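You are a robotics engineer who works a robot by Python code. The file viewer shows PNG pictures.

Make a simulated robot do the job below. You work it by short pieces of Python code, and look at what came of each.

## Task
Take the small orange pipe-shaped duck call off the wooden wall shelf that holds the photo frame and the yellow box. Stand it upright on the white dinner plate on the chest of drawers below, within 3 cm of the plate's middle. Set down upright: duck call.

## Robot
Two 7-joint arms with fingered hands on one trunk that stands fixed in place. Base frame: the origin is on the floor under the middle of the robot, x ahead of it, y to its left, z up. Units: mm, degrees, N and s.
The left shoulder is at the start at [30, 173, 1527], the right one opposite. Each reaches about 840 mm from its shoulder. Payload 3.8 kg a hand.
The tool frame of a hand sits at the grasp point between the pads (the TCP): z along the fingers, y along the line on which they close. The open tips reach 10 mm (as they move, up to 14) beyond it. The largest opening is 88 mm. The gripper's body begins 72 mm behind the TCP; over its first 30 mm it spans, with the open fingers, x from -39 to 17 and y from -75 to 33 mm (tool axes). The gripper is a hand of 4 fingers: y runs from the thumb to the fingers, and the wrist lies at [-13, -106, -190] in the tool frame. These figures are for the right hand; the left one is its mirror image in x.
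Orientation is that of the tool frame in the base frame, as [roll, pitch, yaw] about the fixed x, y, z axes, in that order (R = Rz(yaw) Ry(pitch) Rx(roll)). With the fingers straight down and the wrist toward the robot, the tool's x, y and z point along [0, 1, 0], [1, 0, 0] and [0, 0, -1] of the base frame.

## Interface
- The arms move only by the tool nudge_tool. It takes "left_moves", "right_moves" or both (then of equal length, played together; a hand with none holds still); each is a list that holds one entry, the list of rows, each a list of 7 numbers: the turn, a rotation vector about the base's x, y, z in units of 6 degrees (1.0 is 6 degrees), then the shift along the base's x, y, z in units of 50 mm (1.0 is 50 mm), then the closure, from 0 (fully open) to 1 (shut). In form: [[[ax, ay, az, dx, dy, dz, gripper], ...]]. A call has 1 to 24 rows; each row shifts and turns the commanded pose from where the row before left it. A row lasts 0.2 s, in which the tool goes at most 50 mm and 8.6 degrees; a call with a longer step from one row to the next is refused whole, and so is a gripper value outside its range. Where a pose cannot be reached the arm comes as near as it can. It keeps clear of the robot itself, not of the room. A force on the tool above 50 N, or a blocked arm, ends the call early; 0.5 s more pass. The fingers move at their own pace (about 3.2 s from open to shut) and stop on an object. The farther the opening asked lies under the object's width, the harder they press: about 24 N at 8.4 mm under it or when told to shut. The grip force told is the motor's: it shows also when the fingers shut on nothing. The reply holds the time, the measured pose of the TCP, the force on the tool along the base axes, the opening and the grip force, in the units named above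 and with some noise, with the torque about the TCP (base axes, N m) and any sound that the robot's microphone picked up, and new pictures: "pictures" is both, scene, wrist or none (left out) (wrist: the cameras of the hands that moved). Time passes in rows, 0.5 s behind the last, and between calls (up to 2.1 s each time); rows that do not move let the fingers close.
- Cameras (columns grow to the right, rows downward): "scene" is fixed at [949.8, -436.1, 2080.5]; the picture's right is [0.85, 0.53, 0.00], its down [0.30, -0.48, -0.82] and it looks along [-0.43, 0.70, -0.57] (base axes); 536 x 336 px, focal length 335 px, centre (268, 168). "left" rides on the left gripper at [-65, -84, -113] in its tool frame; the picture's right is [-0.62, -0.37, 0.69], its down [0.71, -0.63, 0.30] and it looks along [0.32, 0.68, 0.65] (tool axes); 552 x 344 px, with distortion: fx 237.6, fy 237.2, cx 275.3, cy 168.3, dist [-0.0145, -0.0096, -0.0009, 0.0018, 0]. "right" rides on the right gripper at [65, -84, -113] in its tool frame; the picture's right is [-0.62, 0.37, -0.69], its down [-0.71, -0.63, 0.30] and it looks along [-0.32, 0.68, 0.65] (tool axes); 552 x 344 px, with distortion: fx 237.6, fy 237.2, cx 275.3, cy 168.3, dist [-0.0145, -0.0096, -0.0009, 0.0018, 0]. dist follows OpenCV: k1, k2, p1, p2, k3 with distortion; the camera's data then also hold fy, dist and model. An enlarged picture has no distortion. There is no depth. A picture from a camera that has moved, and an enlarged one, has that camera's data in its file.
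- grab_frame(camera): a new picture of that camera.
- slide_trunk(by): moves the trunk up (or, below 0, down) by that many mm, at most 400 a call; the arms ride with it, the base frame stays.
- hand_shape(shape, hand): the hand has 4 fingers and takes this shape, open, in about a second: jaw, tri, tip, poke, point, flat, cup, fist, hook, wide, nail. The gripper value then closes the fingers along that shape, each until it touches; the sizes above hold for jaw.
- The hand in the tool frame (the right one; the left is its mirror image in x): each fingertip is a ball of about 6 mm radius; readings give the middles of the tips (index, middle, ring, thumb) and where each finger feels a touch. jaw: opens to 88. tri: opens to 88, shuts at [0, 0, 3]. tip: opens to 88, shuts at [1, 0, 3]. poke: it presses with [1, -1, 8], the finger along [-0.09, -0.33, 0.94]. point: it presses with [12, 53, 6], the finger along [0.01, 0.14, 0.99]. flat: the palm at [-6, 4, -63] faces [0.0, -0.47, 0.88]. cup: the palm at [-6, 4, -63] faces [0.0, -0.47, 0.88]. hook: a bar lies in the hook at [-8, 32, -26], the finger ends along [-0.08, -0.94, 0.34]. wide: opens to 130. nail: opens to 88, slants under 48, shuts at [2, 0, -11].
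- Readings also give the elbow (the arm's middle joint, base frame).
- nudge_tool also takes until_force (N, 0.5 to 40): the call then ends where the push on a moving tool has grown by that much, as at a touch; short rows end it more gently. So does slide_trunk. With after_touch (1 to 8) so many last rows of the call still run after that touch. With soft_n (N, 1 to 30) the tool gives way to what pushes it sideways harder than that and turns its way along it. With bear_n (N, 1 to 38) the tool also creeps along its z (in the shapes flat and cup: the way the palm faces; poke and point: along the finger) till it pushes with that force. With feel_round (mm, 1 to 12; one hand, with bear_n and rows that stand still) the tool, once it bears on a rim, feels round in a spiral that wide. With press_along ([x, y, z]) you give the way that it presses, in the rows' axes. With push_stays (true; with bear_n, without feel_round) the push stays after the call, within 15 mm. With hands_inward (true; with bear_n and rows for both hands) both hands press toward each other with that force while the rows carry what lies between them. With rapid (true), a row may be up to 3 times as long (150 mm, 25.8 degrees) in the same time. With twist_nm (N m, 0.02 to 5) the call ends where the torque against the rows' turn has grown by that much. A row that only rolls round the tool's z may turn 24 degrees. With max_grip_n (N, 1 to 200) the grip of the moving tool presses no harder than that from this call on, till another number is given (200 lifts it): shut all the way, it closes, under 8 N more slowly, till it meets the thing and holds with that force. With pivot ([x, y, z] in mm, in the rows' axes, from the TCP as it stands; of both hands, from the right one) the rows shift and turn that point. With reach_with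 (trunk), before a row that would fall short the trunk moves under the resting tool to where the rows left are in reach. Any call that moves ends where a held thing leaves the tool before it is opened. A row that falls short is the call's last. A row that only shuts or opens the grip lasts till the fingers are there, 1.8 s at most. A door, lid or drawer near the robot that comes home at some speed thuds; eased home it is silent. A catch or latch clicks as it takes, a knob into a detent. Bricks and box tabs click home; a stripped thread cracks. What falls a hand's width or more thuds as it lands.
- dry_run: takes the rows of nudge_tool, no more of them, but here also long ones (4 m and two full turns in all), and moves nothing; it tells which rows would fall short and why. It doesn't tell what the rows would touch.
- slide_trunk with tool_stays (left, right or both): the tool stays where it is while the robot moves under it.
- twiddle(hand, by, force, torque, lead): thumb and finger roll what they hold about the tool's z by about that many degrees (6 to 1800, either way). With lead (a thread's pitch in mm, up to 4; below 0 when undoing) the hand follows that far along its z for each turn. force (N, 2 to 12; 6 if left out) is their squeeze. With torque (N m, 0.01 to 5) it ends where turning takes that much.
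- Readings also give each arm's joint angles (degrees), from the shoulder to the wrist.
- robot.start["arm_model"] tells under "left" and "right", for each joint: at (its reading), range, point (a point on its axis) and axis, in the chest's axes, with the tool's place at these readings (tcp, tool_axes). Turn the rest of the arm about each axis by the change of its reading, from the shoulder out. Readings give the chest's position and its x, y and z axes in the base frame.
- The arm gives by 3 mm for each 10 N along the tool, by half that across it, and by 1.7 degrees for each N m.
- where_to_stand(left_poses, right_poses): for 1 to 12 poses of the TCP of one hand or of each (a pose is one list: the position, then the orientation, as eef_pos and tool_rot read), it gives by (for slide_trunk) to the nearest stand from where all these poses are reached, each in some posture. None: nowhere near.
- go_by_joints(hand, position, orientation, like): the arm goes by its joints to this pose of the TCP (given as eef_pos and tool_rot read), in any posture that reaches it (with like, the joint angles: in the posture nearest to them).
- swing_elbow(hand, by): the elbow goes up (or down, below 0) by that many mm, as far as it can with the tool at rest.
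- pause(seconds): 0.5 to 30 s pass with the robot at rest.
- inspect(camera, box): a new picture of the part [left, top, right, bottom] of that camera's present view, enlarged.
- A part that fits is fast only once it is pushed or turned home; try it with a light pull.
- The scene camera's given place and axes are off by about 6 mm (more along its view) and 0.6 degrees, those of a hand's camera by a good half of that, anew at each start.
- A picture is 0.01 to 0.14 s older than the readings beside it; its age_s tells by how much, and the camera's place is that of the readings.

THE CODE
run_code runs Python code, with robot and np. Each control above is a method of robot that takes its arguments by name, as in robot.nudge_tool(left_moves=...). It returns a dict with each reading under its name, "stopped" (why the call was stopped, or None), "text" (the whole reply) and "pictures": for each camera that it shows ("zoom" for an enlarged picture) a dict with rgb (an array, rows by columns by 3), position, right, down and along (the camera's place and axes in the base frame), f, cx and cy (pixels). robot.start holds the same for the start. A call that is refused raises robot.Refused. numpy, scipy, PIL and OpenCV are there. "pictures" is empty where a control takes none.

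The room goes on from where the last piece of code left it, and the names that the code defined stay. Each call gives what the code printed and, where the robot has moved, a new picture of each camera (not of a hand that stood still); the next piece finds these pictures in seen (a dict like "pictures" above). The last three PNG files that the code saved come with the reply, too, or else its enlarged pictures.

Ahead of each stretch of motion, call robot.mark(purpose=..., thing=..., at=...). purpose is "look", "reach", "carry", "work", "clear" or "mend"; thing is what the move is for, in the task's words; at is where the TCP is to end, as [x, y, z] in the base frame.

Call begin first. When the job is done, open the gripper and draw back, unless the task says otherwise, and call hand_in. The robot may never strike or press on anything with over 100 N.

Request:
begin()

```text
The code runs in /workdir/runs/start0.
time: 0.0
left_eef_pos: [329.0, 352.3, 1694.5]
left_tool_rot: [-180.0, -0.1, 90.0]
left_wrist_force: [0.3, -0.2, 1.0]
left_moment: [0.02, -0.01, -0.01]
left_grip_width: 87.6
left_gripper_force: 0.0
left_shape: jaw
left_fingertips: [[-5.2, 49.8, 2.5], [9.4, 49.9, 3.5], [23.6, 49.8, 0.6], [-0.1, -49.4, 1.2]]
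left_joint angles: [9.3, -21.6, -4.3, 101.0, -9.9, 59.9, -18.8]
left_elbow: [-53.7, 269.7, 1823.1]
right_eef_pos: [362.6, 10.0, 1752.1]
right_tool_rot: [-179.9, 0.0, 90.1]
right_wrist_force: [0.0, 0.3, -0.8]
right_moment: [0.0, -0.02, 0.01]
right_grip_width: 87.4
right_gripper_force: 0.1
right_shape: jaw
right_fingertips: [[5.4, 49.5, 1.8], [-8.4, 50.6, 3.0], [-23.3, 49.6, -0.5], [0.1, -49.6, 1.4]]
right_joint angles: [-49.1, 7.9, 4.6, 85.7, -41.8, 79.5, 52.3]
right_elbow: [77.7, -223.4, 1843.1]
trunk travel left (down, up): [-534.0, 56.0]
chest position: [0.5, -0.1, 1526.5]
chest axes: [[1.0, 0.0004, -0.0001], [-0.0004, 1.0, -0.0001], [0.0001, 0.0001, 1.0]]
at 0 s; pictures: scene, right, left
```

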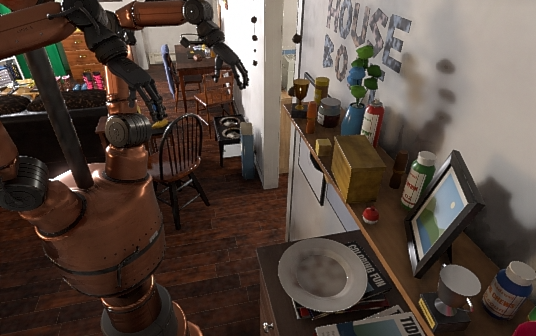

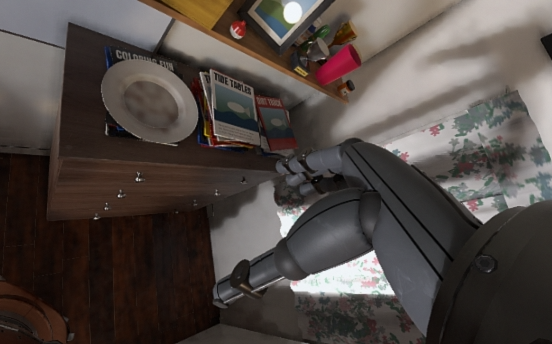

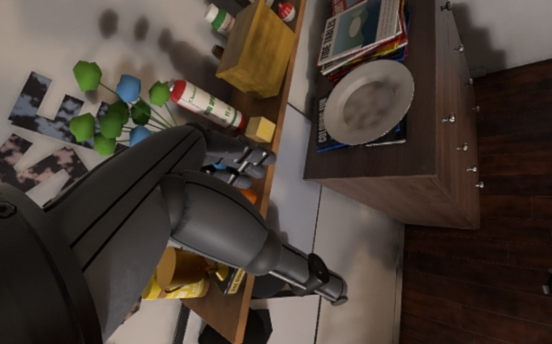

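```python
import numpy as np, json
from PIL import Image
print(robot.start.keys())
for k,p in robot.start['pictures'].items():
    print(k,{a:(b if a!='rgb' else b.shape) for a,b in p.items()})
print(json.dumps(robot.start['arm_model'],default=str))
Z={}
def zoom(cam,box,name):
    r=robot.inspect(camera=cam,box=box); p=r['pictures']['zoom']; Z[name]=p
    Image.fromarray(p['rgb']).save(name+'.png'); print(name,{a:(b if a!='rgb' else b.shape) for a,b in p.items()}); return p
zoom('scene',[270,60,400,170],'z1')
zoom('scene',[250,130,536,336],'z2')
zoom('left',[170,90,330,300],'z3')
```

```text
dict_keys(['stopped', 'text', 'time', 'left_eef_pos', 'left_tool_rot', 'left_wrist_force', 'left_moment', 'left_grip_width', 'left_gripper_force', 'left_shape', 'left_fingertips', 'left_joint angles', 'left_elbow', 'right_eef_pos', 'right_tool_rot', 'right_wrist_force', 'right_moment', 'right_grip_width', 'right_gripper_force', 'right_shape', 'right_fingertips', 'right_joint angles', 'right_elbow', 'trunk travel left (down, up)', 'chest position', 'chest axes', 'pictures', 'arm_model'])
scene {'position': array([ 949.8, -436.1, 2080.5]), 'right': array([0.8511, 0.525 , 0.    ]), 'down': array([ 0.2986, -0.484 , -0.8225]), 'along': array([-0.4319,  0.7   , -0.5687]), 'f': 334.8, 'cx': 268.0, 'cy': 168.0, 'age_s': 0.093, 'rgb': (336, 536, 3)}
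right {'position': array([ 279.7,   76.9, 1864.1]), 'right': array([ 0.3698, -0.6198,  0.6922]), 'down': array([-0.63  , -0.7148, -0.3035]), 'along': array([ 0.6829, -0.3239, -0.6547]), 'f': 237.6, 'cx': 275.3, 'cy': 168.3, 'fy': 237.2, 'dist': array([-0.0145, -0.0096, -0.0009,  0.0018,  0.    ]), 'model': 'radial', 'age_s': 0.049, 'rgb': (344, 552, 3)}
left {'position': array([ 243.9,  286.3, 1807.3]), 'right': array([-0.3664, -0.6196, -0.6942]), 'down': array([-0.6299,  0.7142, -0.3051]), 'along': array([ 0.6848,  0.3255, -0.652 ]), 'f': 237.6, 'cx': 275.3, 'cy': 168.3, 'fy': 237.2, 'dist': array([-0.0145, -0.0096, -0.0009,  0.0018,  0.    ]), 'model': 'radial', 'age_s': 0.045, 'rgb': (344, 552, 3)}
{"left": {"at": [9.29, -21.58, -4.3, 100.99, -9.92, 59.91, -18.82], "range": [[-129.0, 129.0], [-84.0, 118.0], [-147.0, 147.0], [2.0, 147.0], [-164.0, 164.0], [-115.0, 115.0], [-172.0, 172.0]], "point": [[29.8, 119.1, -148.3], [29.8, 173.3, 0.3], [-5.3, 198.8, 86.7], [-55.2, 270.1, 298.0], [29.3, 308.1, 339.7], [222.7, 364.7, 358.5], [264.8, 364.7, 302.6]], "axis": [[-0.0001, 0.3428, 0.9394], [-0.1613, 0.9271, -0.3384], [0.363, -0.2631, -0.8939], [-0.2298, 0.9044, -0.3595], [-0.9557, -0.2795, -0.0926], [-0.258, 0.9464, -0.1941], [-0.6019, -0.0003, 0.7986]], "slides": [false, false, false, false, false, false, false], "tcp": [328.6, 352.1, 168.7], "tool_axes": [[-0.0004, 1.0, 0.0001], [1.0, 0.0004, 0.0], [0.0, 0.0001, -1.0]]}, "right": {"at": [-49.15, 7.91, 4.65, 85.74, -41.78, 79.52, 52.29], "range": [[-129.0, 129.0], [-84.0, 118.0], [-147.0, 147.0], [2.0, 147.0], [-164.0, 164.0], [-115.0, 115.0], [-172.0, 172.0]], "point": [[29.8, -119.3, -148.3], [29.8, -173.6, 0.3], [38.5, -197.0, 93.7], [79.5, -223.2, 316.9], [137.3, -159.8, 371.4], [256.6, -2.3, 415.3], [298.7, -2.3, 359.3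]], "axis": [[0.0001, 0.343, -0.9394], [-0.7564, 0.6145, 0.2243], [0.0899, -0.2419, 0.9661], [-0.8064, 0.5516, 0.2132], [0.5896, 0.7781, 0.2169], [-0.6321, 0.6116, -0.4758], [0.6017, 0.0005, -0.7987]], "slides": [false, false, false, false, false, false, false], "tcp": [362.5, 10.4, 225.4], "tool_axes": [[-0.0004, 1.0, 0.0003], [1.0, 0.0004, -0.0001], [-0.0001, 0.0003, -1.0]]}}
z1 {'position': array([ 949.8, -436.1, 2080.5]), 'right': array([0.8511, 0.525 , 0.    ]), 'down': array([ 0.2986, -0.484 , -0.8225]), 'along': array([-0.4319,  0.7   , -0.5687]), 'f': 1022.5, 'cx': 63.3, 'cy': 329.9, 'age_s': 0.093, 'rgb': (336, 536, 3)}
z2 {'position': array([ 949.8, -436.1, 2080.5]), 'right': array([0.8511, 0.525 , 0.    ]), 'down': array([ 0.2986, -0.484 , -0.8225]), 'along': array([-0.4319,  0.7   , -0.5687]), 'f': 546.0, 'cx': 98.9, 'cy': 62.0, 'age_s': 0.093, 'rgb': (336, 536, 3)}
z3 {'position': array([ 243.9,  286.3, 1807.3]), 'right': array([-0.3664, -0.6196, -0.6942]), 'down': array([-0.6299,  0.7142, -0.3051]), 'along': array([ 0.6848,  0.3255, -0.652 ]), 'f': 387.4, 'cx': 318.3, 'cy': 128.5, 'age_s': 0.045, 'rgb': (347, 552, 3)}
at 0 s; pictures: z1.png, z2.png, z3.png
```

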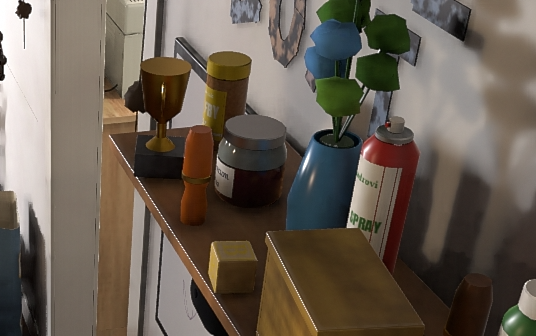

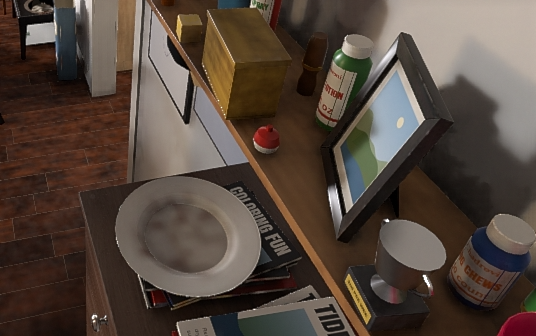

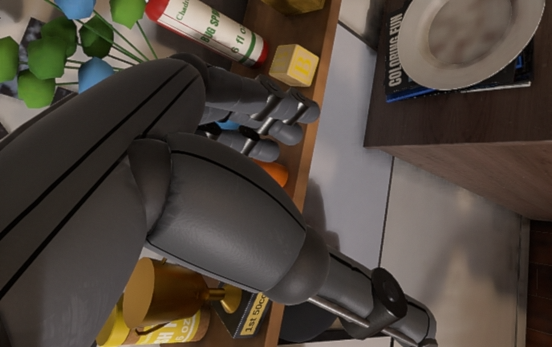

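```python
zoom('scene',[285,90,345,145],'z4')
zoom('right',[270,0,390,120],'z5')
zoom('right',[80,30,230,160],'z6')
```

```text
z4 {'position': array([ 949.8, -436.1, 2080.5]), 'right': array([0.8511, 0.525 , 0.    ]), 'down': array([ 0.2986, -0.484 , -0.8225]), 'along': array([-0.4319,  0.7   , -0.5687]), 'f': 2045.1, 'cx': -19.1, 'cy': 476.5, 'age_s': 0.093, 'rgb': (336, 536, 3)}
z5 {'position': array([ 279.7,   76.9, 1864.1]), 'right': array([ 0.3698, -0.6198,  0.6922]), 'down': array([-0.63  , -0.7148, -0.3035]), 'along': array([ 0.6829, -0.3239, -0.6547]), 'f': 673.3, 'cx': 119.5, 'cy': 483.5, 'age_s': 0.049, 'rgb': (347, 552, 3)}
z6 {'position': array([ 279.7,   76.9, 1864.1]), 'right': array([ 0.3698, -0.6198,  0.6922]), 'down': array([-0.63  , -0.7148, -0.3035]), 'along': array([ 0.6829, -0.3239, -0.6547]), 'f': 614.2, 'cx': 595.0, 'cy': 368.0, 'age_s': 0.049, 'rgb': (347, 552, 3)}
at 0 s; pictures: z4.png, z5.png, z6.png
```

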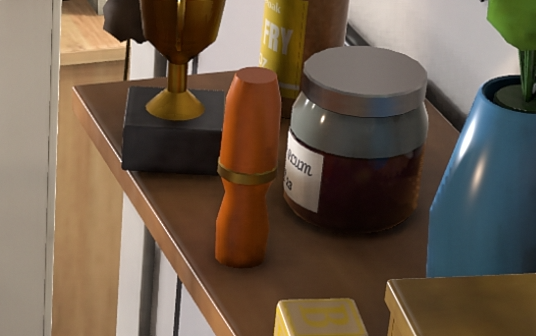

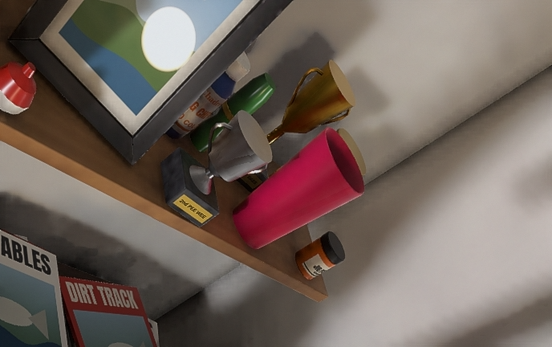

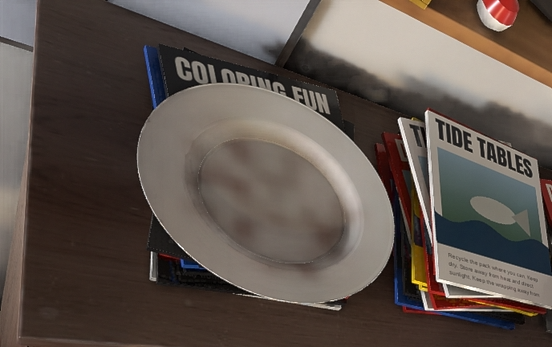

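```python
import cv2
def ray(p,u,v):
    if 'dist' in p and p.get('dist') is not None:
        K=np.array([[p['f'],0,p['cx']],[0,p.get('fy',p['f']),p['cy']],[0,0,1.]])
        x,y=cv2.undistortPoints(np.array([[[u,v]]],float),K,np.array(p['dist']))[0,0]
    else:
        x=(u-p['cx'])/p['f']; y=(v-p['cy'])/p['f']
    d=np.array(p['along'])+x*np.array(p['right'])+y*np.array(p['down'])
    return np.array(p['position'],float),d/np.linalg.norm(d)
def tri(*rs):
    A=np.zeros((3,3));b=np.zeros(3)
    for o,d in rs:
        M=np.eye(3)-np.outer(d,d);A+=M;b+=M@o
    X=np.linalg.solve(A,b)
    return X.round(1),[round(float(np.linalg.norm(np.cross(X-o,d))),1) for o,d in rs]
def onz(r,z):
    o,d=r; return o+d*(z-o[2])/d[2]
def proj(p,X):
    v=np.array(X,float)-p['position']; z=v@p['along']; x=v@p['right']/z;y=v@p['down']/z
    if 'dist' in p and p.get('dist') is not None:
        k1,k2,p1,p2,k3=p['dist'];r2=x*x+y*y;s=1+k1*r2+k2*r2*r2
        x,y=x*s+2*p1*x*y+p2*(r2+2*x*x),y*s+p1*(r2+2*y*y)+2*p2*x*y
    return np.stack([p['cx']+p['f']*x,p['cy']+p.get('fy',p['f'])*y],-1)
zoom('left',[310,45,430,160],'z7')
zoom('left',[215,0,305,150],'z8')
zoom('scene',[265,225,385,325],'z9')
print('bobber',tri(ray(Z['z2'],266,141),ray(Z['z5'],13,90),ray(robot.start['pictures']['left'],287,12)))
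```

```text
z7 {'position': array([ 243.9,  286.3, 1807.3]), 'right': array([-0.3664, -0.6196, -0.6942]), 'down': array([-0.6299,  0.7142, -0.3051]), 'along': array([ 0.6848,  0.3255, -0.652 ]), 'f': 706.2, 'cx': -7.7, 'cy': 371.0, 'age_s': 0.045, 'rgb': (347, 552, 3)}
z8 {'position': array([ 243.9,  286.3, 1807.3]), 'right': array([-0.3664, -0.6196, -0.6942]), 'down': array([-0.6299,  0.7142, -0.3051]), 'along': array([ 0.6848,  0.3255, -0.652 ]), 'f': 541.4, 'cx': 311.8, 'cy': 388.1, 'age_s': 0.045, 'rgb': (347, 552, 3)}
z9 {'position': array([ 949.8, -436.1, 2080.5]), 'right': array([0.8511, 0.525 , 0.    ]), 'down': array([ 0.2986, -0.484 , -0.8225]), 'along': array([-0.4319,  0.7   , -0.5687]), 'f': 1124.8, 'cx': 76.5, 'cy': -191.5, 'age_s': 0.093, 'rgb': (336, 536, 3)}
bobber (array([ 847.1,  187.4, 1534.9]), [2.8, 5.5, 3.2])
at 0 s; pictures: z7.png, z8.png, z9.png
```

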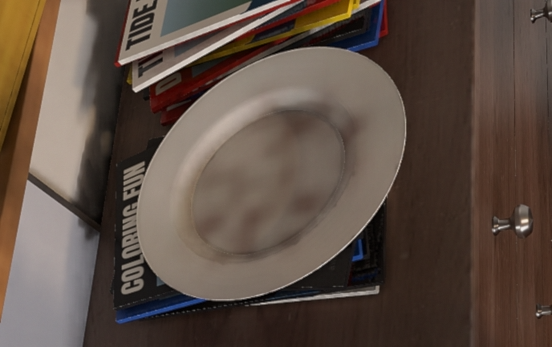

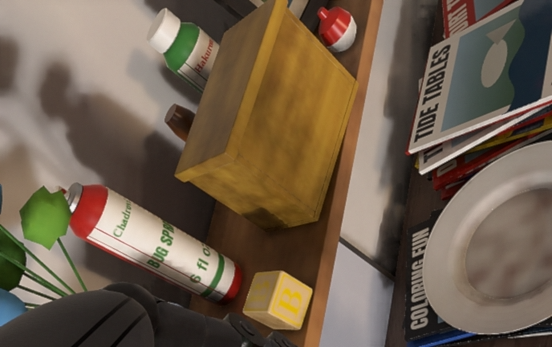

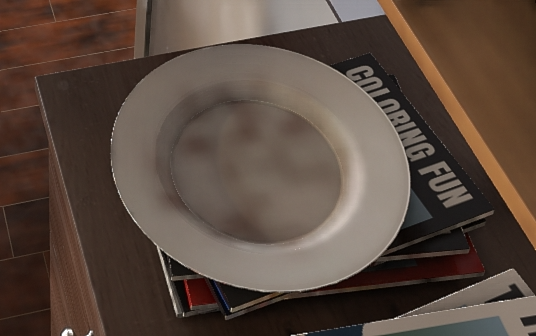

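```python
from scipy.optimize import least_squares
rim={'z9':[(111,150),(125,100),(170,60),(235,43),(300,55),(360,88),(400,135),(411,185),(395,240),(350,277),(290,292),(220,282),(160,250),(122,200)],
'z7':[(137,217),(150,160),(190,107),(250,65),(325,46),(380,67),(406,125),(392,190),(350,247),(290,286),(225,301),(165,282)],
'z6':[(137,155),(155,108),(220,83),(290,97),(350,140),(385,190),(394,235),(375,280),(315,303),(250,292),(185,252),(148,200)]}
well={'z9':[(171,160),(190,117),(240,100),(300,114),(343,180),(325,225),(275,243),(205,220)],
'z7':[(190,212),(215,150),(270,113),(310,109),(346,150),(320,215),(240,254)],
'z6':[(198,180),(215,147),(250,138),(310,165),(344,222),(330,253),(295,263),(230,235)]}
def fitc(pts,x0,tilt=False):
    def res(x):
        n=np.array([x[4],x[5],1]) if tilt else np.array([0,0,1.])
        out=[]
        for k,l in pts.items():
            for u,v in l:
                o,d=ray(Z[k],u,v); P=o+d*((x[:3]-o)@n)/(d@n); out.append(np.linalg.norm(P-x[:3])-x[3])
        return out
    r=least_squares(res,x0+([0,0] if tilt else [])); return r.x.round(3),np.std(r.fun)
print(fitc(rim,[700,200,1200,130]));print(fitc(rim,[700,200,1200,130],True))
print(fitc(well,[700,200,1200,80]));print(fitc(well,[700,200,1200,80],True))
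print('bobber',tri(ray(Z['z2'],266,141),ray(Z['z5'],13,90),ray(Z['z8'],337,30)))
print('box corner bottom front right',tri(ray(Z['z2'],225,119),ray(Z['z8'],357,81)))
print('box top front left',tri(ray(Z['z1'],266,232),ray(Z['z8'],226,151)))
print('box top back left',tri(ray(Z['z1'],358,228),ray(Z['z8'],176,175)))
print('spray top',tri(ray(Z['z1'],397,120),ray(Z['z8'],62,193)))
print('dresser corner',tri(ray(Z['z9'],35,76),ray(Z['z6'],19,340)))
for z in (1510,1520,1530):
    print(z,'edge scene',[onz(ray(Z['z4'],*q),z).round() for q in [(75,88),(210,320)]],[onz(ray(Z['z2'],*q),z).round() for q in [(245,152),(350,305)]])
    print('edge left',[onz(ray(Z['z8'],*q),z).round() for q in [(374,5),(307,340)]], onz(ray(robot.start['pictures']['left'],234,343),z).round())
    print('edge right',[onz(ray(Z['z5'],*q),z).round() for q in [(0,122),(326,293)]])
    print('call base',onz(ray(Z['z4'],240,253),z).round())
```

```text
(array([ 742.181,  213.159, 1239.178,  133.774]), np.float64(3.0867828232060144))
(array([ 7.422370e+02,  2.128580e+02,  1.239346e+03,  1.337440e+02,
        7.000000e-03, -1.100000e-02]), np.float64(2.99280354607423))
(array([ 741.194,  212.226, 1222.547,   77.602]), np.float64(3.4262873183646043))
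(array([7.41380e+02, 2.12204e+02, 1.22267e+03, 7.80700e+01, 3.10000e-02,
       3.00000e-03]), np.float64(3.3071792437358614))
bobber (array([ 847.4,  188. , 1534.8]), [2.4, 5.7, 3.6])
box corner bottom front right (array([ 776.4,  217.4, 1525. ]), [0.4, 0.4])
box top front left (array([ 683.9,  335.5, 1633.2]), [2.5, 2.5])
box top back left (array([ 751.1,  386.4, 1632.5]), [2.6, 2.6])
spray top (array([ 751.4,  454.5, 1708. ]), [5.2, 5.2])
dresser corner (array([ 479.2,  236.8, 1166.1]), [3.5, 3.5])
1510 edge scene [array([ 328.,  693., 1510.]), array([ 544.,  462., 1510.])] [array([ 824.,  180., 1510.]), array([1006.,    7., 1510.])]
edge left [array([ 871.,  142., 1510.]), array([ 601.,  415., 1510.])] [ 353.  667. 1510.]
edge right [array([ 830.,  175., 1510.]), array([1248., -233., 1510.])]
call base [ 525.  540. 1510.]
1520 edge scene [array([ 339.,  673., 1520.]), array([ 551.,  446., 1520.])] [array([ 826.,  169., 1520.]), array([ 1.005e+03, -1.000e+00,  1.520e+03])]
edge left [array([ 850.,  146., 1520.]), array([ 589.,  411., 1520.])] [ 350.  654. 1520.]
edge right [array([ 815.,  172., 1520.]), array([1220., -224., 1520.])]
call base [ 532.  523. 1520.]
1530 edge scene [array([ 350.,  653., 1530.]), array([ 559.,  430., 1530.])] [array([ 829.,  159., 1530.]), array([1004.,   -9., 1530.])]
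edge left [array([ 829.,  151., 1530.]), array([ 577.,  406., 1530.])] [ 346.  641. 1530.]
edge right [array([ 799.,  169., 1530.]), array([1193., -215., 1530.])]
call base [ 540.  506. 1530.]
at 0 s; pictures: none, as the robot has not moved
```

```python
def vert(r,xy):
    o,d=r; t=((np.array(xy)-o[:2])@d[:2])/(d[:2]@d[:2]); return o+d*t
zs=1519
b=onz(ray(Z['z4'],240,253),zs);print(b)
for nm,q in dict(top=(256,76),ring=(247,168),waist=(244,203),bulge=(241,228),upper=(252,100)).items():
    P=vert(ray(Z['z4'],*q),b[:2]);print(nm,P.round(), 'mm/px',((P-Z['z4']['position'])@Z['z4']['along']/Z['z4']['f']).round(3))
print('left cam call base edge',onz(ray(Z['z3'],289,174),zs).round())
print('call proj in left',proj(Z['z3'],b),proj(Z['z3'],b+[0,0,110]))
print('trophy base corners',onz(ray(Z['z4'],123,170),zs).round(),onz(ray(Z['z4'],217,173),zs).round())
print('trophy base left cam',onz(ray(Z['z3'],270,292),zs).round(),onz(ray(Z['z3'],257,335),zs).round())
j=onz(ray(Z['z4'],350,196),zs);print('jar',j.round(),vert(ray(Z['z4'],365,70),j[:2]).round())
print('trophy top',tri(ray(Z['z1'],166,66),ray(Z['z3'],139,293)))
print('block',onz(ray(Z['z1'],232,282),zs).round(), onz(ray(Z['z8'],290,305),zs).round())
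print('vase top',tri(ray(Z['z1'],335,140),ray(Z['z3'],155,90)))
zoom('left',[225,165,285,225],'z10')
zoom('scene',[290,95,335,140],'z11')
zoom('scene',[60,0,280,160],'z12')
```

```text
[ 531.49559504  524.81385225 1519.        ]
top [ 532.  525. 1628.] mm/px 0.543
ring [ 532.  525. 1573.] mm/px 0.558
waist [ 531.  525. 1551.] mm/px 0.565
bulge [ 531.  525. 1535.] mm/px 0.569
upper [ 531.  525. 1614.] mm/px 0.547
left cam call base edge [ 534.  493. 1519.]
call proj in left [273.89412902 193.11544208] [190.05422595 171.70654112]
trophy base corners [ 423.  584. 1519.] [ 475.  610. 1519.]
trophy base left cam [ 437.  579. 1519.] [ 410.  615. 1519.]
jar [ 557.  625. 1519.] [ 557.  625. 1600.]
trophy top (array([ 446.6,  603.9, 1653. ]), [4.8, 4.8])
block [ 626.  421. 1519.] [ 642.  407. 1519.]
vase top (array([ 677.5,  533.7, 1647.9]), [1.3, 1.3])
z10 {'position': array([ 243.9,  286.3, 1807.3]), 'right': array([-0.3664, -0.6196, -0.6942]), 'down': array([-0.6299,  0.7142, -0.3051]), 'along': array([ 0.6848,  0.3255, -0.652 ]), 'f': 1365.8, 'cx': 393.3, 'cy': 19.2, 'age_s': 0.045, 'rgb': (347, 552, 3)}
z11 {'position': array([ 949.8, -436.1, 2080.5]), 'right': array([0.8511, 0.525 , 0.    ]), 'down': array([ 0.2986, -0.484 , -0.8225]), 'along': array([-0.4319,  0.7   , -0.5687]), 'f': 2499.5, 'cx': -64.3, 'cy': 545.1, 'age_s': 0.093, 'rgb': (336, 536, 3)}
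z12 {'position': array([ 949.8, -436.1, 2080.5]), 'right': array([0.8511, 0.525 , 0.    ]), 'down': array([ 0.2986, -0.484 , -0.8225]), 'along': array([-0.4319,  0.7   , -0.5687]), 'f': 703.0, 'cx': 473.8, 'cy': 352.8, 'age_s': 0.093, 'rgb': (336, 536, 3)}
at 0 s; pictures: z10.png, z11.png, z12.png
```

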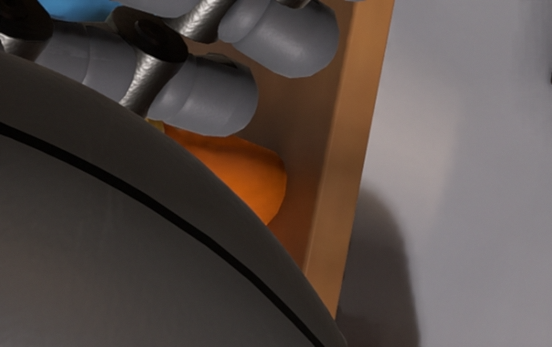

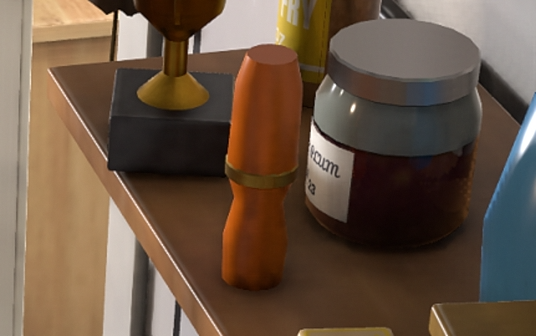

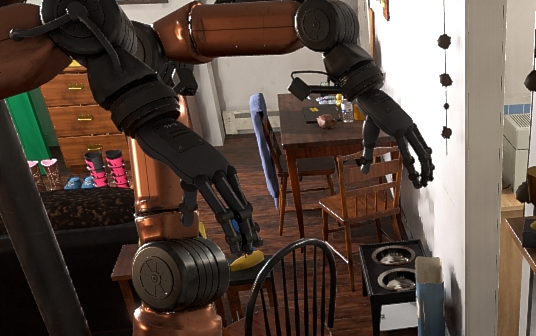

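```python
from scipy.spatial.transform import Rotation as Ro, Slerp
print(tri(ray(Z['z11'],252,274),ray(Z['z10'],258,186)))
def Rside(beta,tilt):
    b,t=np.radians([beta,tilt])
    z=np.array([np.cos(b)*np.cos(t),np.sin(b)*np.cos(t),-np.sin(t)]);y=np.array([-np.sin(b),np.cos(b),0]);return Ro.from_matrix(np.c_[np.cross(y,z),y,z])
def Rtop(beta): return Ro.from_euler('xyz',[180,0,90+beta],degrees=True)
def eul(R): return R.as_euler('xyz',degrees=True).round(2).tolist()
S=robot.start
p0=np.array(S['left_eef_pos']);R0=Ro.from_euler('xyz',S['left_tool_rot'],degrees=True)
def row(pa,Ra,pb,Rb,g): return [*((Rb*Ra.inv()).as_rotvec(degrees=True)/6),*((np.array(pb)-pa)/50),g]
def chain(p,R,L):
    out=[]
    for q,Q,g in L: out.append([float(v) for v in row(np.array(p,float),R,q,Q,g)]);p,R=q,Q
    return out
for nm,Ra,Rb in [('top',Rtop(35),Rtop(10)),('side',Rside(20,10),Rside(-10,10)),('side0',Rside(15,0),Rside(-10,0))]:
    print(nm,robot.where_to_stand(left_poses=[[538,513,1602,*eul(Ra)],[742,213,1303,*eul(Rb)]])['text'])
    L=[([450,480,1660],Ra,0),([538,513,1602],Ra,0),([538,513,1630],Ra,0),([480,420,1620],Ra,0),([640,230,1420],Rb,0),([742,213,1340],Rb,0),([742,213,1303],Rb,0)]
    print(robot.dry_run(left_moves=[chain(p0,R0,L)])['text'])
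```

```text
(array([ 538.6,  504.3, 1526.6]), [3.0, 3.0])
top by: None
every row is in reach
left fingertips at the last pose, as now bent (base frame): [[791.0, 217.0, 1302.0], [789.0, 231.0, 1300.0], [787.0, 244.0, 1303.0], [693.0, 204.0, 1303.0]]
side by: -100.0
every row is in reach
left fingertips at the last pose, as now bent (base frame): [[753.0, 261.0, 1308.0], [752.0, 262.0, 1294.0], [747.0, 263.0, 1281.0], [734.0, 164.0, 1303.0]]
solution.py:74: UserWarning: Gimbal lock detected. Setting third angle to zero since it is not possible to uniquely determine all angles.
side0 by: -200.0
every row is in reach
left fingertips at the last pose, as now bent (base frame): [[752.0, 261.0, 1309.0], [753.0, 262.0, 1295.0], [751.0, 262.0, 1280.0], [734.0, 164.0, 1304.0]]
at 0 s; pictures: scene
```

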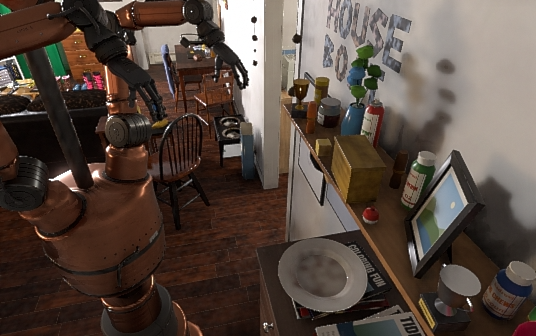

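```python
from math import comb
def pose(r): return np.array(r['left_eef_pos'],float),Ro.from_euler('xyz',r['left_tool_rot'],degrees=True)
def timing(n,ramp=3):
    w=np.array([min(1,(i+.7)/ramp,(n-i-.3)/ramp) for i in range(n)]);return np.cumsum(w)/w.sum()
def bez(P,s):
    P=np.array(P,float);n=len(P)-1
    return sum(comb(n,i)*((1-s)**(n-i)*s**i)[:,None]*P[i] for i in range(n+1))
def path(P,Ra,Rb,n,g0,g1,ramp=3):
    u=np.linspace(0,1,400);C=bez(P,u);L=np.r_[0,np.cumsum(np.linalg.norm(np.diff(C,axis=0),axis=1))]
    s=timing(n,ramp);Q=bez(P,np.interp(s*L[-1],L,u));sl=Slerp([0,1],Ro.concatenate([Ra,Rb]))
    W=[(Q[i],sl(min(1,s[i])),g0+(g1-g0)*s[i]) for i in range(n)]
    rows=chain(P[0],Ra,W);a=np.array(rows)
    print('max step',(np.linalg.norm(a[:,:3],axis=1).max()*6).round(1),(np.linalg.norm(a[:,3:6],axis=1).max()*50).round(1))
    return rows,W
Rg=Rside(32,10);G=np.array([538,509,1605.]);zg=Rg.as_matrix()[:,2]
pre=G-75*zg
rows,W=path([p0,pre-70*zg,pre],R0,Rg,21,0,0.25)
d=robot.dry_run(left_moves=[rows]);print(d['text'])
if 'every row is in reach' in d['text']:
    robot.mark(purpose='reach',thing='orange duck call',at=G.tolist())
    r=robot.hand_shape(shape='tri',hand='left');print(r['left_fingertips'])
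    r=robot.nudge_tool(left_moves=[rows]);print(r['text'])
```

```text
max step 7.4 11.1
every row is in reach
left fingertips at the last pose, as now bent (base frame): [[452.0, 513.0, 1623.0], [450.0, 513.0, 1609.0], [446.0, 510.0, 1596.0], [503.0, 428.0, 1618.0]]
[[-6.9, 49.4, 1.9], [7.0, 50.0, 2.5], [20.9, -7.6, -41.1], [-0.1, -49.4, 1.2]]
time: 5.5
left_eef_pos: [475.6, 469.5, 1619.6]
left_tool_rot: [-180.0, 80.0, -148.2]
left_wrist_force: [0.6, -0.9, -1.1]
left_moment: [-0.01, -0.01, -0.01]
left_grip_width: 66.3
left_gripper_force: 0.1
left_shape: tri
left_fingertips: [[-7.0, 38.7, 3.2], [6.5, 39.1, 3.1], [20.9, -6.3, -47.3], [-0.6, -40.2, 2.5]]
left_joint angles: [42.4, 13.4, 36.4, 119.5, 57.7, -81.4, 30.5]
left_elbow: [119.4, 327.9, 1794.4]
right_eef_pos: [363.0, 10.2, 1751.8]
right_tool_rot: [-179.9, 0.0, 90.1]
right_wrist_force: [0.3, -0.4, 0.3]
right_moment: [0.02, 0.0, 0.0]
right_grip_width: 87.8
right_gripper_force: 0.0
right_shape: jaw
right_fingertips: [[5.4, 49.5, 1.8], [-8.4, 50.6, 3.0], [-23.3, 49.6, -0.5], [0.1, -49.6, 1.4]]
right_joint angles: [-49.1, 7.9, 4.6, 85.8, -41.8, 79.5, 52.3]
right_elbow: [77.7, -223.4, 1843.1]
left joints allow a turn about the tool's z of: [240.0, -100.0]
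trunk travel left (down, up): [-534.0, 56.0]
chest position: [0.7, -0.0, 1526.5]
chest axes: [[1.0, 0.0, -0.0003], [0.0, 1.0, -0.0001], [0.0003, 0.0001, 1.0]]
at 6 s; pictures: scene, left
```

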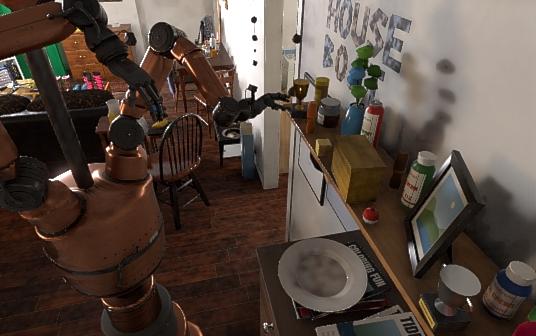

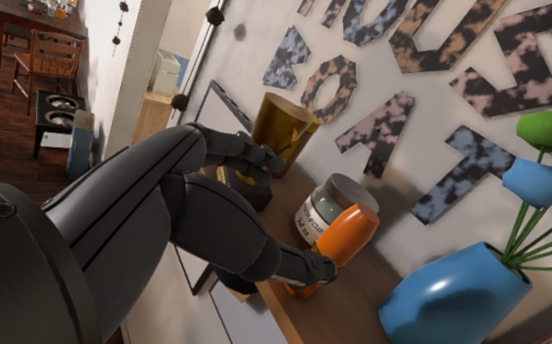

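```python
r1=r
zoom('left',[240,130,400,310],'a1')
zoom('scene',[265,85,335,140],'a2')
zoom('left',[280,195,390,305],'a3')
p,R=pose(r)
tips=R.apply(np.array(r['left_fingertips']))+p
print(tips.round(1))
for k in ('a1','a2','a3'): print(k,proj(Z[k],tips).round(1))
```

```text
a1 {'position': array([ 434.8,  345.3, 1703. ]), 'right': array([0.8646, 0.1032, 0.4917]), 'down': array([ 0.4826, -0.4429, -0.7555]), 'along': array([ 0.1398,  0.8906, -0.4329]), 'f': 451.9, 'cx': 190.1, 'cy': 72.9, 'age_s': 0.042, 'rgb': (347, 552, 3)}
a2 {'position': array([ 949.8, -436.1, 2080.5]), 'right': array([0.8511, 0.525 , 0.    ]), 'down': array([ 0.2986, -0.484 , -0.8225]), 'along': array([-0.4319,  0.7   , -0.5687]), 'f': 2045.1, 'cx': 72.5, 'cy': 507.1, 'age_s': 0.057, 'rgb': (336, 536, 3)}
a3 {'position': array([ 434.8,  345.3, 1703. ]), 'right': array([0.8646, 0.1032, 0.4917]), 'down': array([ 0.4826, -0.4429, -0.7555]), 'along': array([ 0.1398,  0.8906, -0.4329]), 'f': 736.5, 'cx': 89.4, 'cy': -82.9, 'age_s': 0.042, 'rgb': (347, 552, 3)}
[[ 458.9  504.7 1625.9]
 [ 456.6  503.7 1612.7]
 [ 436.2  437.7 1607.2]
 [ 499.   436.7 1619.8]]
a1 [[188.6  71. ]
 [167.4  94.1]
 [ 57.7 190.1]
 [275.8 263.8]]
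a2 [[210.4  94. ]
 [205.  116.1]
 [112.7 160.3]
 [215.2 166. ]]
a3 [[  87.   -85.9]
 [  52.5  -48.3]
 [-126.3  108. ]
 [ 229.1  228.1]]
at 6 s; pictures: a1.png, a2.png, a3.png
```

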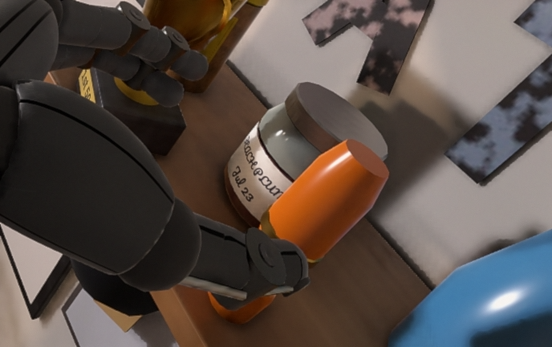

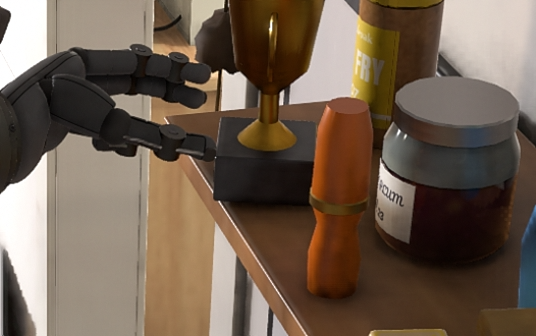

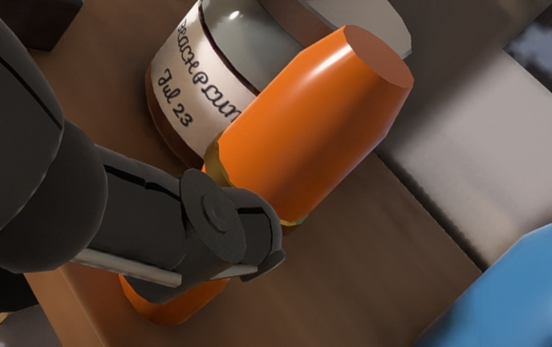

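```python
so=np.array([10.5,19.5])
for off in [(0,0),(-3,3),(-5,2)]:
    o3=np.array(off)*736.5/451.9
    T=tri(ray(Z['a3'],379+o3[0],56+o3[1]),ray(Z['a2'],346+so[0],105+so[1]))
    B=tri(ray(Z['a3'],172+o3[0],282+o3[1]),ray(Z['a2'],331.5+so[0],284+so[1]))
    M=tri(ray(Z['a3'],257+o3[0],176+o3[1]),ray(Z['a2'],338+so[0],196+so[1]))
    print(off,T,M,B)
print(tri(ray(Z['a3'],172,282),ray(Z['z10'],258,186)))
# overlay
prof=[(0,13),(5,13.7),(20,14.3),(38,12.3),(52,15),(54,16),(57,15.5),(75,15.5),(95,14.5),(107,11)]
def overlay(p,base,axisR=Ro.identity(),off=(0,0),sc=2):
    im=cv2.resize(p['rgb'],None,fx=sc,fy=sc,interpolation=cv2.INTER_CUBIC)
    a=np.linspace(0,2*np.pi,40)
    for h,rr in prof:
        P=axisR.apply(np.c_[rr*np.cos(a),rr*np.sin(a),h+0*a])+base
        q=(proj(p,P)-off+.5)*sc-.5
        cv2.polylines(im,[np.round(q*16).astype(np.int32)],True,(0,255,0),1,cv2.LINE_AA,4)
    return im
T=tri(ray(Z['a3'],379-3,56+3),ray(Z['a2'],346+so[0],105+so[1]))[0]
Image.fromarray(overlay(Z['a3'],T-[0,0,107],off=(-3,3))).save('o1.png')
Image.fromarray(overlay(Z['a2'],T-[0,0,107],off=so)).save('o2.png');print(T)
```

```text
(0, 0) (array([ 545.5,  509.1, 1627.8]), [1.3, 1.3]) (array([ 545.2,  510.3, 1573.5]), [1.5, 1.5]) (array([ 547.9,  507.3, 1521.3]), [2.4, 2.4])
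(-3, 3) (array([ 545.3,  509.2, 1626.8]), [0.4, 0.4]) (array([ 544.9,  510.1, 1572.5]), [0.5, 0.5]) (array([ 547.4,  506.8, 1520.4]), [1.3, 1.3])
(-5, 2) (array([ 544.9,  510.1, 1626.3]), [0.4, 0.4]) (array([ 544.4,  511.1, 1571.8]), [0.4, 0.4]) (array([ 546.9,  507.8, 1519.5]), [1.1, 1.1])
(array([ 554.6,  516.3, 1510.7]), [2.8, 2.8])
[ 545.3  509.1 1627.2]
at 6 s; pictures: o1.png, o2.png
```

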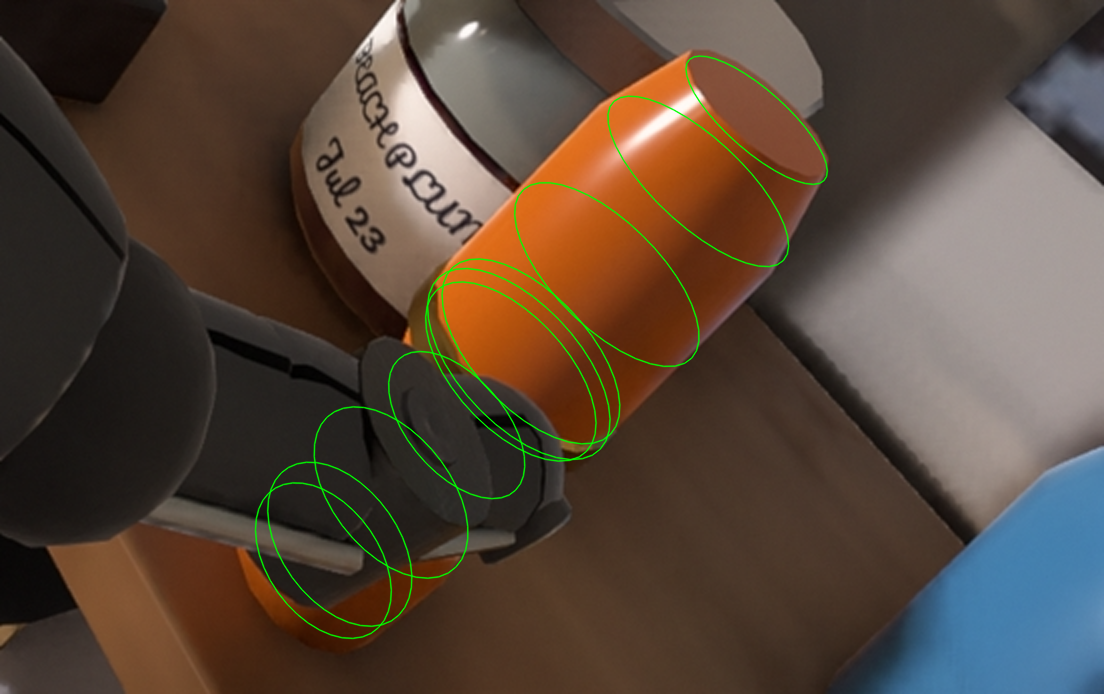

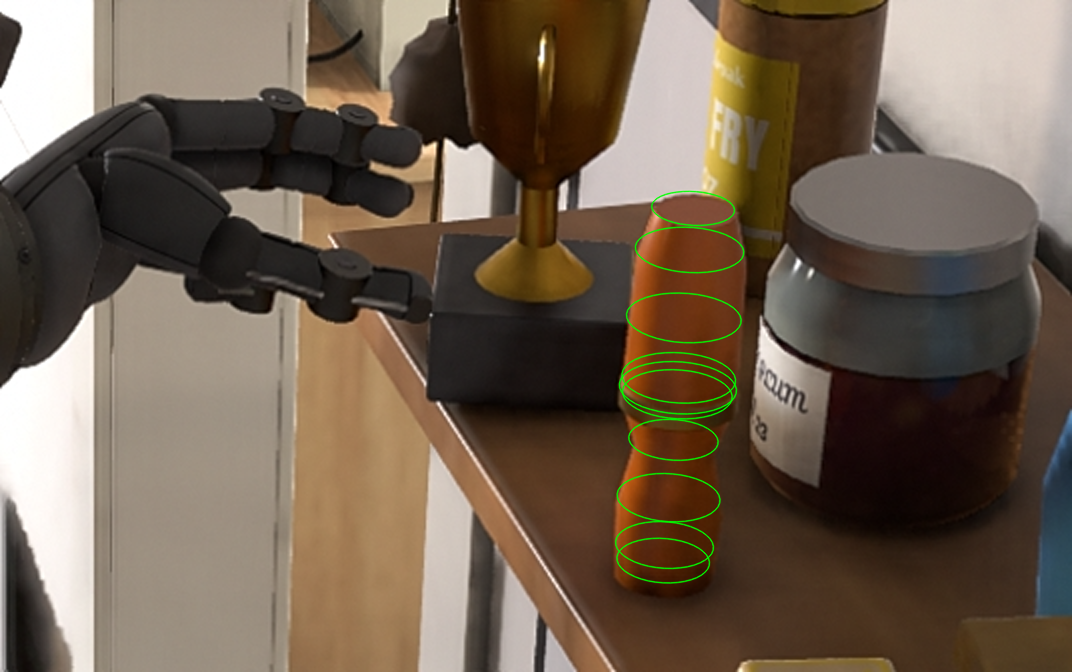

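```python
C=np.array([545,510,1596.]);G=C-1*zg
p,R=pose(r)
rows,W=path([p,G-35*zg,G],R,Rg,8,0.25,0.42)
robot.mark(purpose='reach',thing='orange duck call',at=G.tolist())
r=robot.nudge_tool(left_moves=[rows])
def show(r): print('stopped',r['stopped']);print('\n'.join(l for l in r['text'].split('\n') if not l.startswith(('right','chest'))))
show(r)
zoom('left',[190,130,370,310],'b1')
zoom('scene',[275,85,345,140],'b2')
p,R=pose(r)
tips=R.apply(np.array(r['left_fingertips']))+p
print(tips.round(1))
for k in ('b1','b2'): print(k,proj(Z[k],tips).round(1))
```

```text
max step 0.0 15.3
stopped None
time: 7.6
left_eef_pos: [542.5, 509.6, 1594.8]
left_tool_rot: [179.4, 79.9, -148.3]
left_wrist_force: [-1.2, 0.9, 0.2]
left_moment: [0.0, -0.01, 0.0]
left_grip_width: 51.9
left_gripper_force: 0.0
left_shape: tri
left_fingertips: [[-7.5, 31.9, 3.0], [7.5, 32.1, 2.9], [21.9, -5.9, -45.8], [-0.4, -31.4, 2.9]]
left_joint angles: [41.5, 27.5, 35.1, 102.4, 51.3, -80.5, 24.4]
left_elbow: [176.5, 359.7, 1749.6]
left joints allow a turn about the tool's z of: [360.0, -360.0]
trunk travel left (down, up): [-534.0, 56.0]
b1 {'position': array([ 504. ,  384.2, 1679.1]), 'right': array([0.8652, 0.1098, 0.4892]), 'down': array([ 0.4838, -0.4384, -0.7574]), 'along': array([ 0.1314,  0.892 , -0.4325]), 'f': 451.9, 'cx': 267.5, 'cy': 73.1, 'age_s': 0.035, 'rgb': (347, 552, 3)}
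b2 {'position': array([ 949.8, -436.1, 2080.5]), 'right': array([0.8511, 0.525 , 0.    ]), 'down': array([ 0.2986, -0.484 , -0.8225]), 'along': array([-0.4319,  0.7   , -0.5687]), 'f': 2045.1, 'cx': 11.4, 'cy': 507.1, 'age_s': 0.116, 'rgb': (336, 536, 3)}
[[ 529.1  538.8 1601.7]
 [ 526.6  537.6 1587. ]
 [ 504.3  478.5 1581.3]
 [ 561.7  484.6 1594.6]]
b1 [[269.6  80.7]
 [245.8 107.1]
 [134.3 190.7]
 [334.  235. ]]
b2 [[288.1 140.5]
 [281.2 164.7]
 [196.3 204.8]
 [299.1 203. ]]
at 8 s; pictures: scene, left, b1.png, b2.png
```

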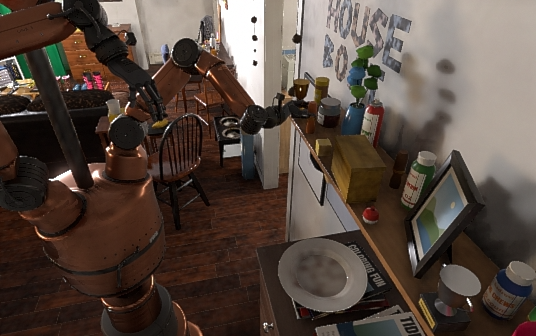

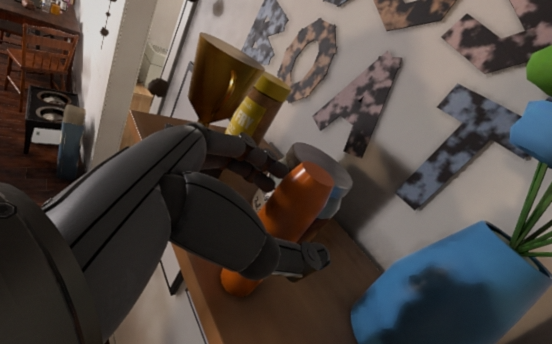

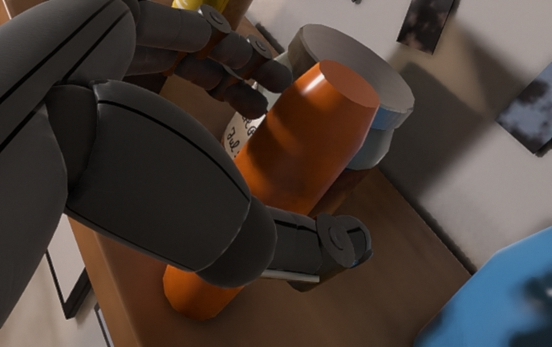

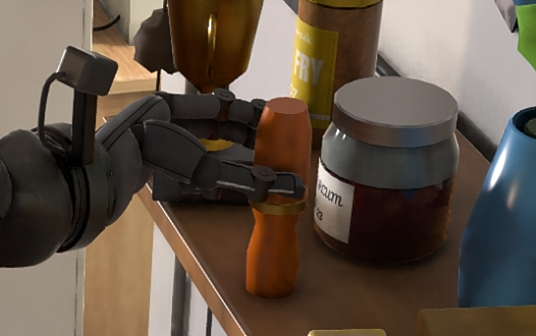

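```python
r2=r
for off in [(0,0),(-3,3)]:
    o=np.array(off);o3=o*736.5/451.9
    a=ray(Z['a3'],379+o3[0],56+o3[1]);b=ray(Z['b1'],349.5+o[0],83+o[1]);c=ray(Z['b2'],286+so[0],105+so[1])
    for t in (tri(a,b),tri(a,b,c)):
        print(off,t,R.inv().apply(np.r_[t[0][:2],p[2]]-p).round(1))
    print('base',tri(ray(Z['b1'],195+o[0],290+o[1]),ray(Z['b2'],270.5+so[0],284+so[1])))
```

```text
(0, 0) (array([ 545.7,  509.9, 1628.8]), [0.0, 0.0]) [-0.5 -1.5  2.8]
(0, 0) (array([ 545.8,  509.7, 1628. ]), [0.8, 0.9, 1.6]) [-0.5 -1.7  2.8]
base (array([ 545.9,  507.3, 1518. ]), [0.7, 0.7])
(-3, 3) (array([ 545.3,  509.5, 1627.4]), [0.3, 0.3]) [-0.4 -1.6  2.3]
(-3, 3) (array([ 545.6,  509.9, 1626.9]), [0.0, 0.6, 0.6]) [-0.5 -1.4  2.7]
base (array([ 545.7,  506.4, 1517.8]), [1.5, 1.5])
at 8 s; pictures: none, as the robot has not moved
```

```python
dv=R.apply([0,-1.5,1.0])/50
robot.mark(purpose='reach',thing='orange duck call',at=(p+dv*50).tolist())
r=robot.nudge_tool(left_moves=[[[0,0,0,*map(float,dv),0.5],[0,0,0,0,0,0,1],[0,0,0,0,0,0,1],[0,0,0,0,0,0,1]]],max_grip_n=7.5)
show(r)
zoom('left',[190,130,370,310],'c1')
zoom('scene',[275,85,345,140],'c2')
```

```text
stopped None
time: 9.8
left_eef_pos: [546.5, 509.5, 1594.7]
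left_tool_rot: [179.4, 79.9, -148.3]
left_wrist_force: [-0.4, 0.5, 0.3]
left_mean force: [0.31, 0.33, -0.22]
left_moment: [-0.01, -0.01, 0.02]
left_grip_width: 25.7
left_gripper_force: 8.0
left_shape: tri
left_fingertips: [[-7.4, 16.5, 2.1], [6.7, 17.8, 3.0], [20.9, -5.6, -51.8], [0.0, -21.2, 1.9]]
left_touch: [[-6.6, 13.4, 2.9], [8.5, 13.7, 1.8], -, [0.2, -16.0, 2.1]]
left_joint angles: [41.1, 27.9, 35.0, 101.9, 51.3, -80.7, 24.2]
left_elbow: [175.5, 361.5, 1746.6]
left joints allow a turn about the tool's z of: [360.0, -360.0]
trunk travel left (down, up): [-534.0, 56.0]
c1 {'position': array([ 505.6,  383.2, 1679.4]), 'right': array([0.8654, 0.1092, 0.4889]), 'down': array([ 0.4834, -0.4385, -0.7577]), 'along': array([ 0.1317,  0.892 , -0.4323]), 'f': 451.9, 'cx': 267.5, 'cy': 73.1, 'age_s': 0.05, 'rgb': (347, 552, 3)}
c2 {'position': array([ 949.8, -436.1, 2080.5]), 'right': array([0.8511, 0.525 , 0.    ]), 'down': array([ 0.2986, -0.484 , -0.8225]), 'along': array([-0.4319,  0.7   , -0.5687]), 'f': 2045.1, 'cx': 11.4, 'cy': 507.1, 'age_s': 0.098, 'rgb': (336, 536, 3)}
at 10 s; pictures: scene, left, c1.png, c2.png
```

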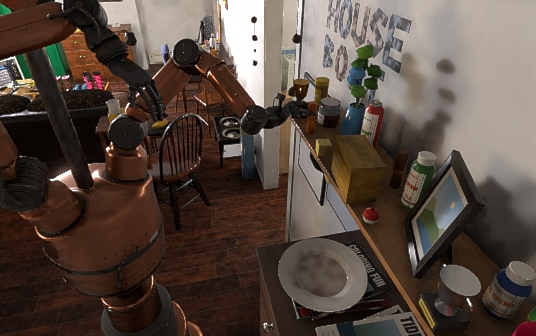

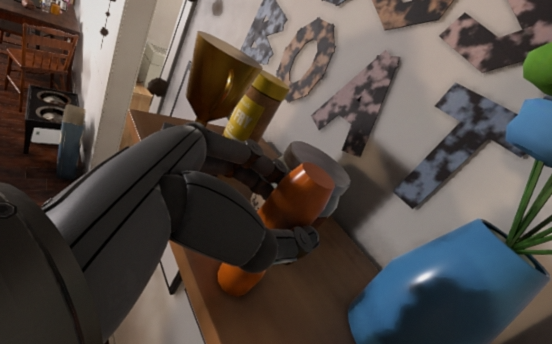

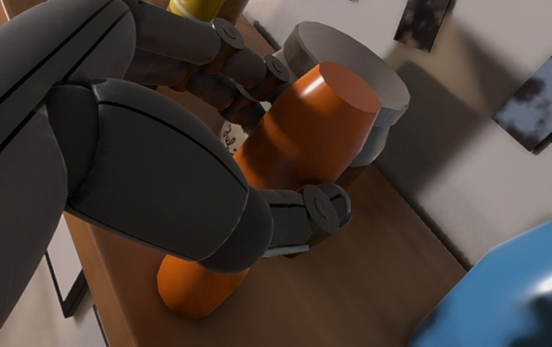

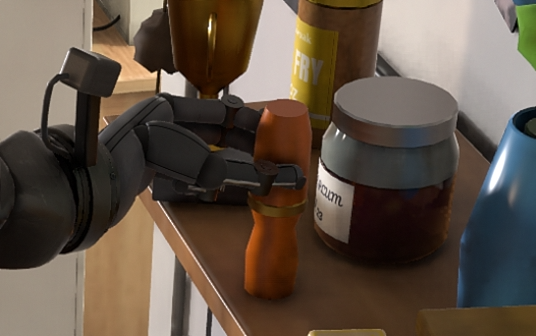

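```python
p,R=pose(r);p=np.array([545,509,1594.8])
Rp=Ro.from_euler('z',-40,degrees=True)*R
H=np.array([741,213,1332.])
rows,W=path([p,p+[0,0,75],[400,420,1660],[530,300,1500],[735,213,1410],H],R,Rp,24,1,1,ramp=4)
print(np.array([[*w[0],w[0][0]+w[0][1]] for w in W]).round())
d=robot.dry_run(left_moves=[rows]);print(d['text'])
print(robot.dry_run(left_moves=[chain(p,R,W[1::2]+[(H-[0,0,45],Rp,1)])])['text'])
```

```text
max step 2.0 27.5
[[ 545.  509. 1600. 1054.]
 [ 542.  507. 1611. 1049.]
 [ 533.  499. 1625. 1032.]
 [ 518.  481. 1633.  999.]
 [ 507.  457. 1628.  963.]
 [ 503.  432. 1617.  935.]
 [ 507.  409. 1602.  916.]
 [ 514.  388. 1585.  903.]
 [ 525.  369. 1569.  894.]
 [ 537.  352. 1552.  889.]
 [ 552.  335. 1535.  887.]
 [ 567.  320. 1518.  887.]
 [ 584.  305. 1502.  889.]
 [ 601.  292. 1485.  893.]
 [ 619.  279. 1469.  898.]
 [ 638.  266. 1452.  904.]
 [ 656.  255. 1436.  911.]
 [ 675.  244. 1419.  919.]
 [ 694.  234. 1401.  928.]
 [ 712.  225. 1383.  937.]
 [ 728.  218. 1364.  946.]
 [ 737.  214. 1348.  951.]
 [ 740.  213. 1337.  953.]
 [ 741.  213. 1332.  954.]]
every row is in reach
left fingertips at the last pose, as now bent (base frame): [[748.0, 230.0, 1339.0], [746.0, 231.0, 1325.0], [686.0, 215.0, 1320.0], [741.0, 192.0, 1332.0]]
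every row is in reach
left fingertips at the last pose, as now bent (base frame): [[748.0, 229.0, 1294.0], [746.0, 231.0, 1280.0], [687.0, 215.0, 1275.0], [741.0, 192.0, 1287.0]]
at 10 s; pictures: scene
```

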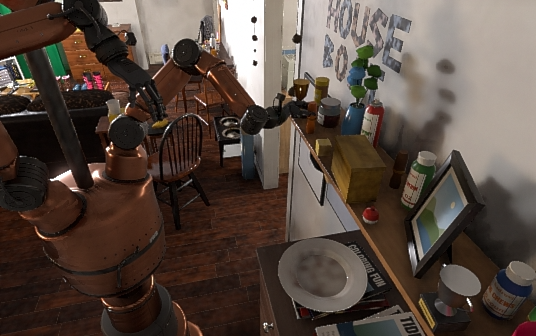

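```python
robot.mark(purpose='carry',thing='orange duck call',at=[741,213,1299])
r=robot.nudge_tool(left_moves=[rows]);show(r)
zoom('left',[190,130,370,310],'d1')
zoom('scene',[265,215,385,325],'d2')
zoom('right',[80,30,230,160],'d3')
```

```text
stopped None
time: 15.8
left_eef_pos: [741.9, 213.5, 1333.0]
left_tool_rot: [178.6, 80.0, 170.7]
left_wrist_force: [0.8, 0.1, 0.3]
left_moment: [0.0, 0.02, 0.0]
left_grip_width: 24.3
left_gripper_force: 7.4
left_shape: tri
left_fingertips: [[-7.4, 16.5, 2.1], [6.7, 17.8, 3.0], [20.3, -4.6, -54.6], [-1.1, -21.1, 3.6]]
left_touch: [[-6.9, 12.9, 3.0], [8.5, 13.9, 2.5], -, [-1.3, -15.9, 2.2]]
left_joint angles: [17.4, 77.3, 25.0, 73.2, 17.3, -70.3, 34.2]
left_elbow: [341.6, 267.1, 1536.4]
left joints allow a turn about the tool's z of: [340.0, -230.0]
trunk travel left (down, up): [-534.0, 56.0]
d1 {'position': array([ 632. ,  141.6, 1416.7]), 'right': array([ 0.7324, -0.4745,  0.4883]), 'down': array([ 0.0891, -0.6441, -0.7597]), 'along': array([ 0.675 ,  0.6   , -0.4294]), 'f': 451.9, 'cx': 267.5, 'cy': 73.1, 'age_s': 0.03, 'rgb': (347, 552, 3)}
d2 {'position': array([ 949.8, -436.1, 2080.5]), 'right': array([0.8511, 0.525 , 0.    ]), 'down': array([ 0.2986, -0.484 , -0.8225]), 'along': array([-0.4319,  0.7   , -0.5687]), 'f': 1022.5, 'cx': 93.9, 'cy': -143.6, 'age_s': 0.112, 'rgb': (336, 536, 3)}
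d3 {'position': array([ 280. ,   76.8, 1864.3]), 'right': array([ 0.37  , -0.6197,  0.6922]), 'down': array([-0.6301, -0.7148, -0.3032]), 'along': array([ 0.6827, -0.324 , -0.6549]), 'f': 614.2, 'cx': 595.0, 'cy': 368.0, 'age_s': 0.034, 'rgb': (347, 552, 3)}
at 16 s; pictures: scene, left, d1.png, d2.png, d3.png
```

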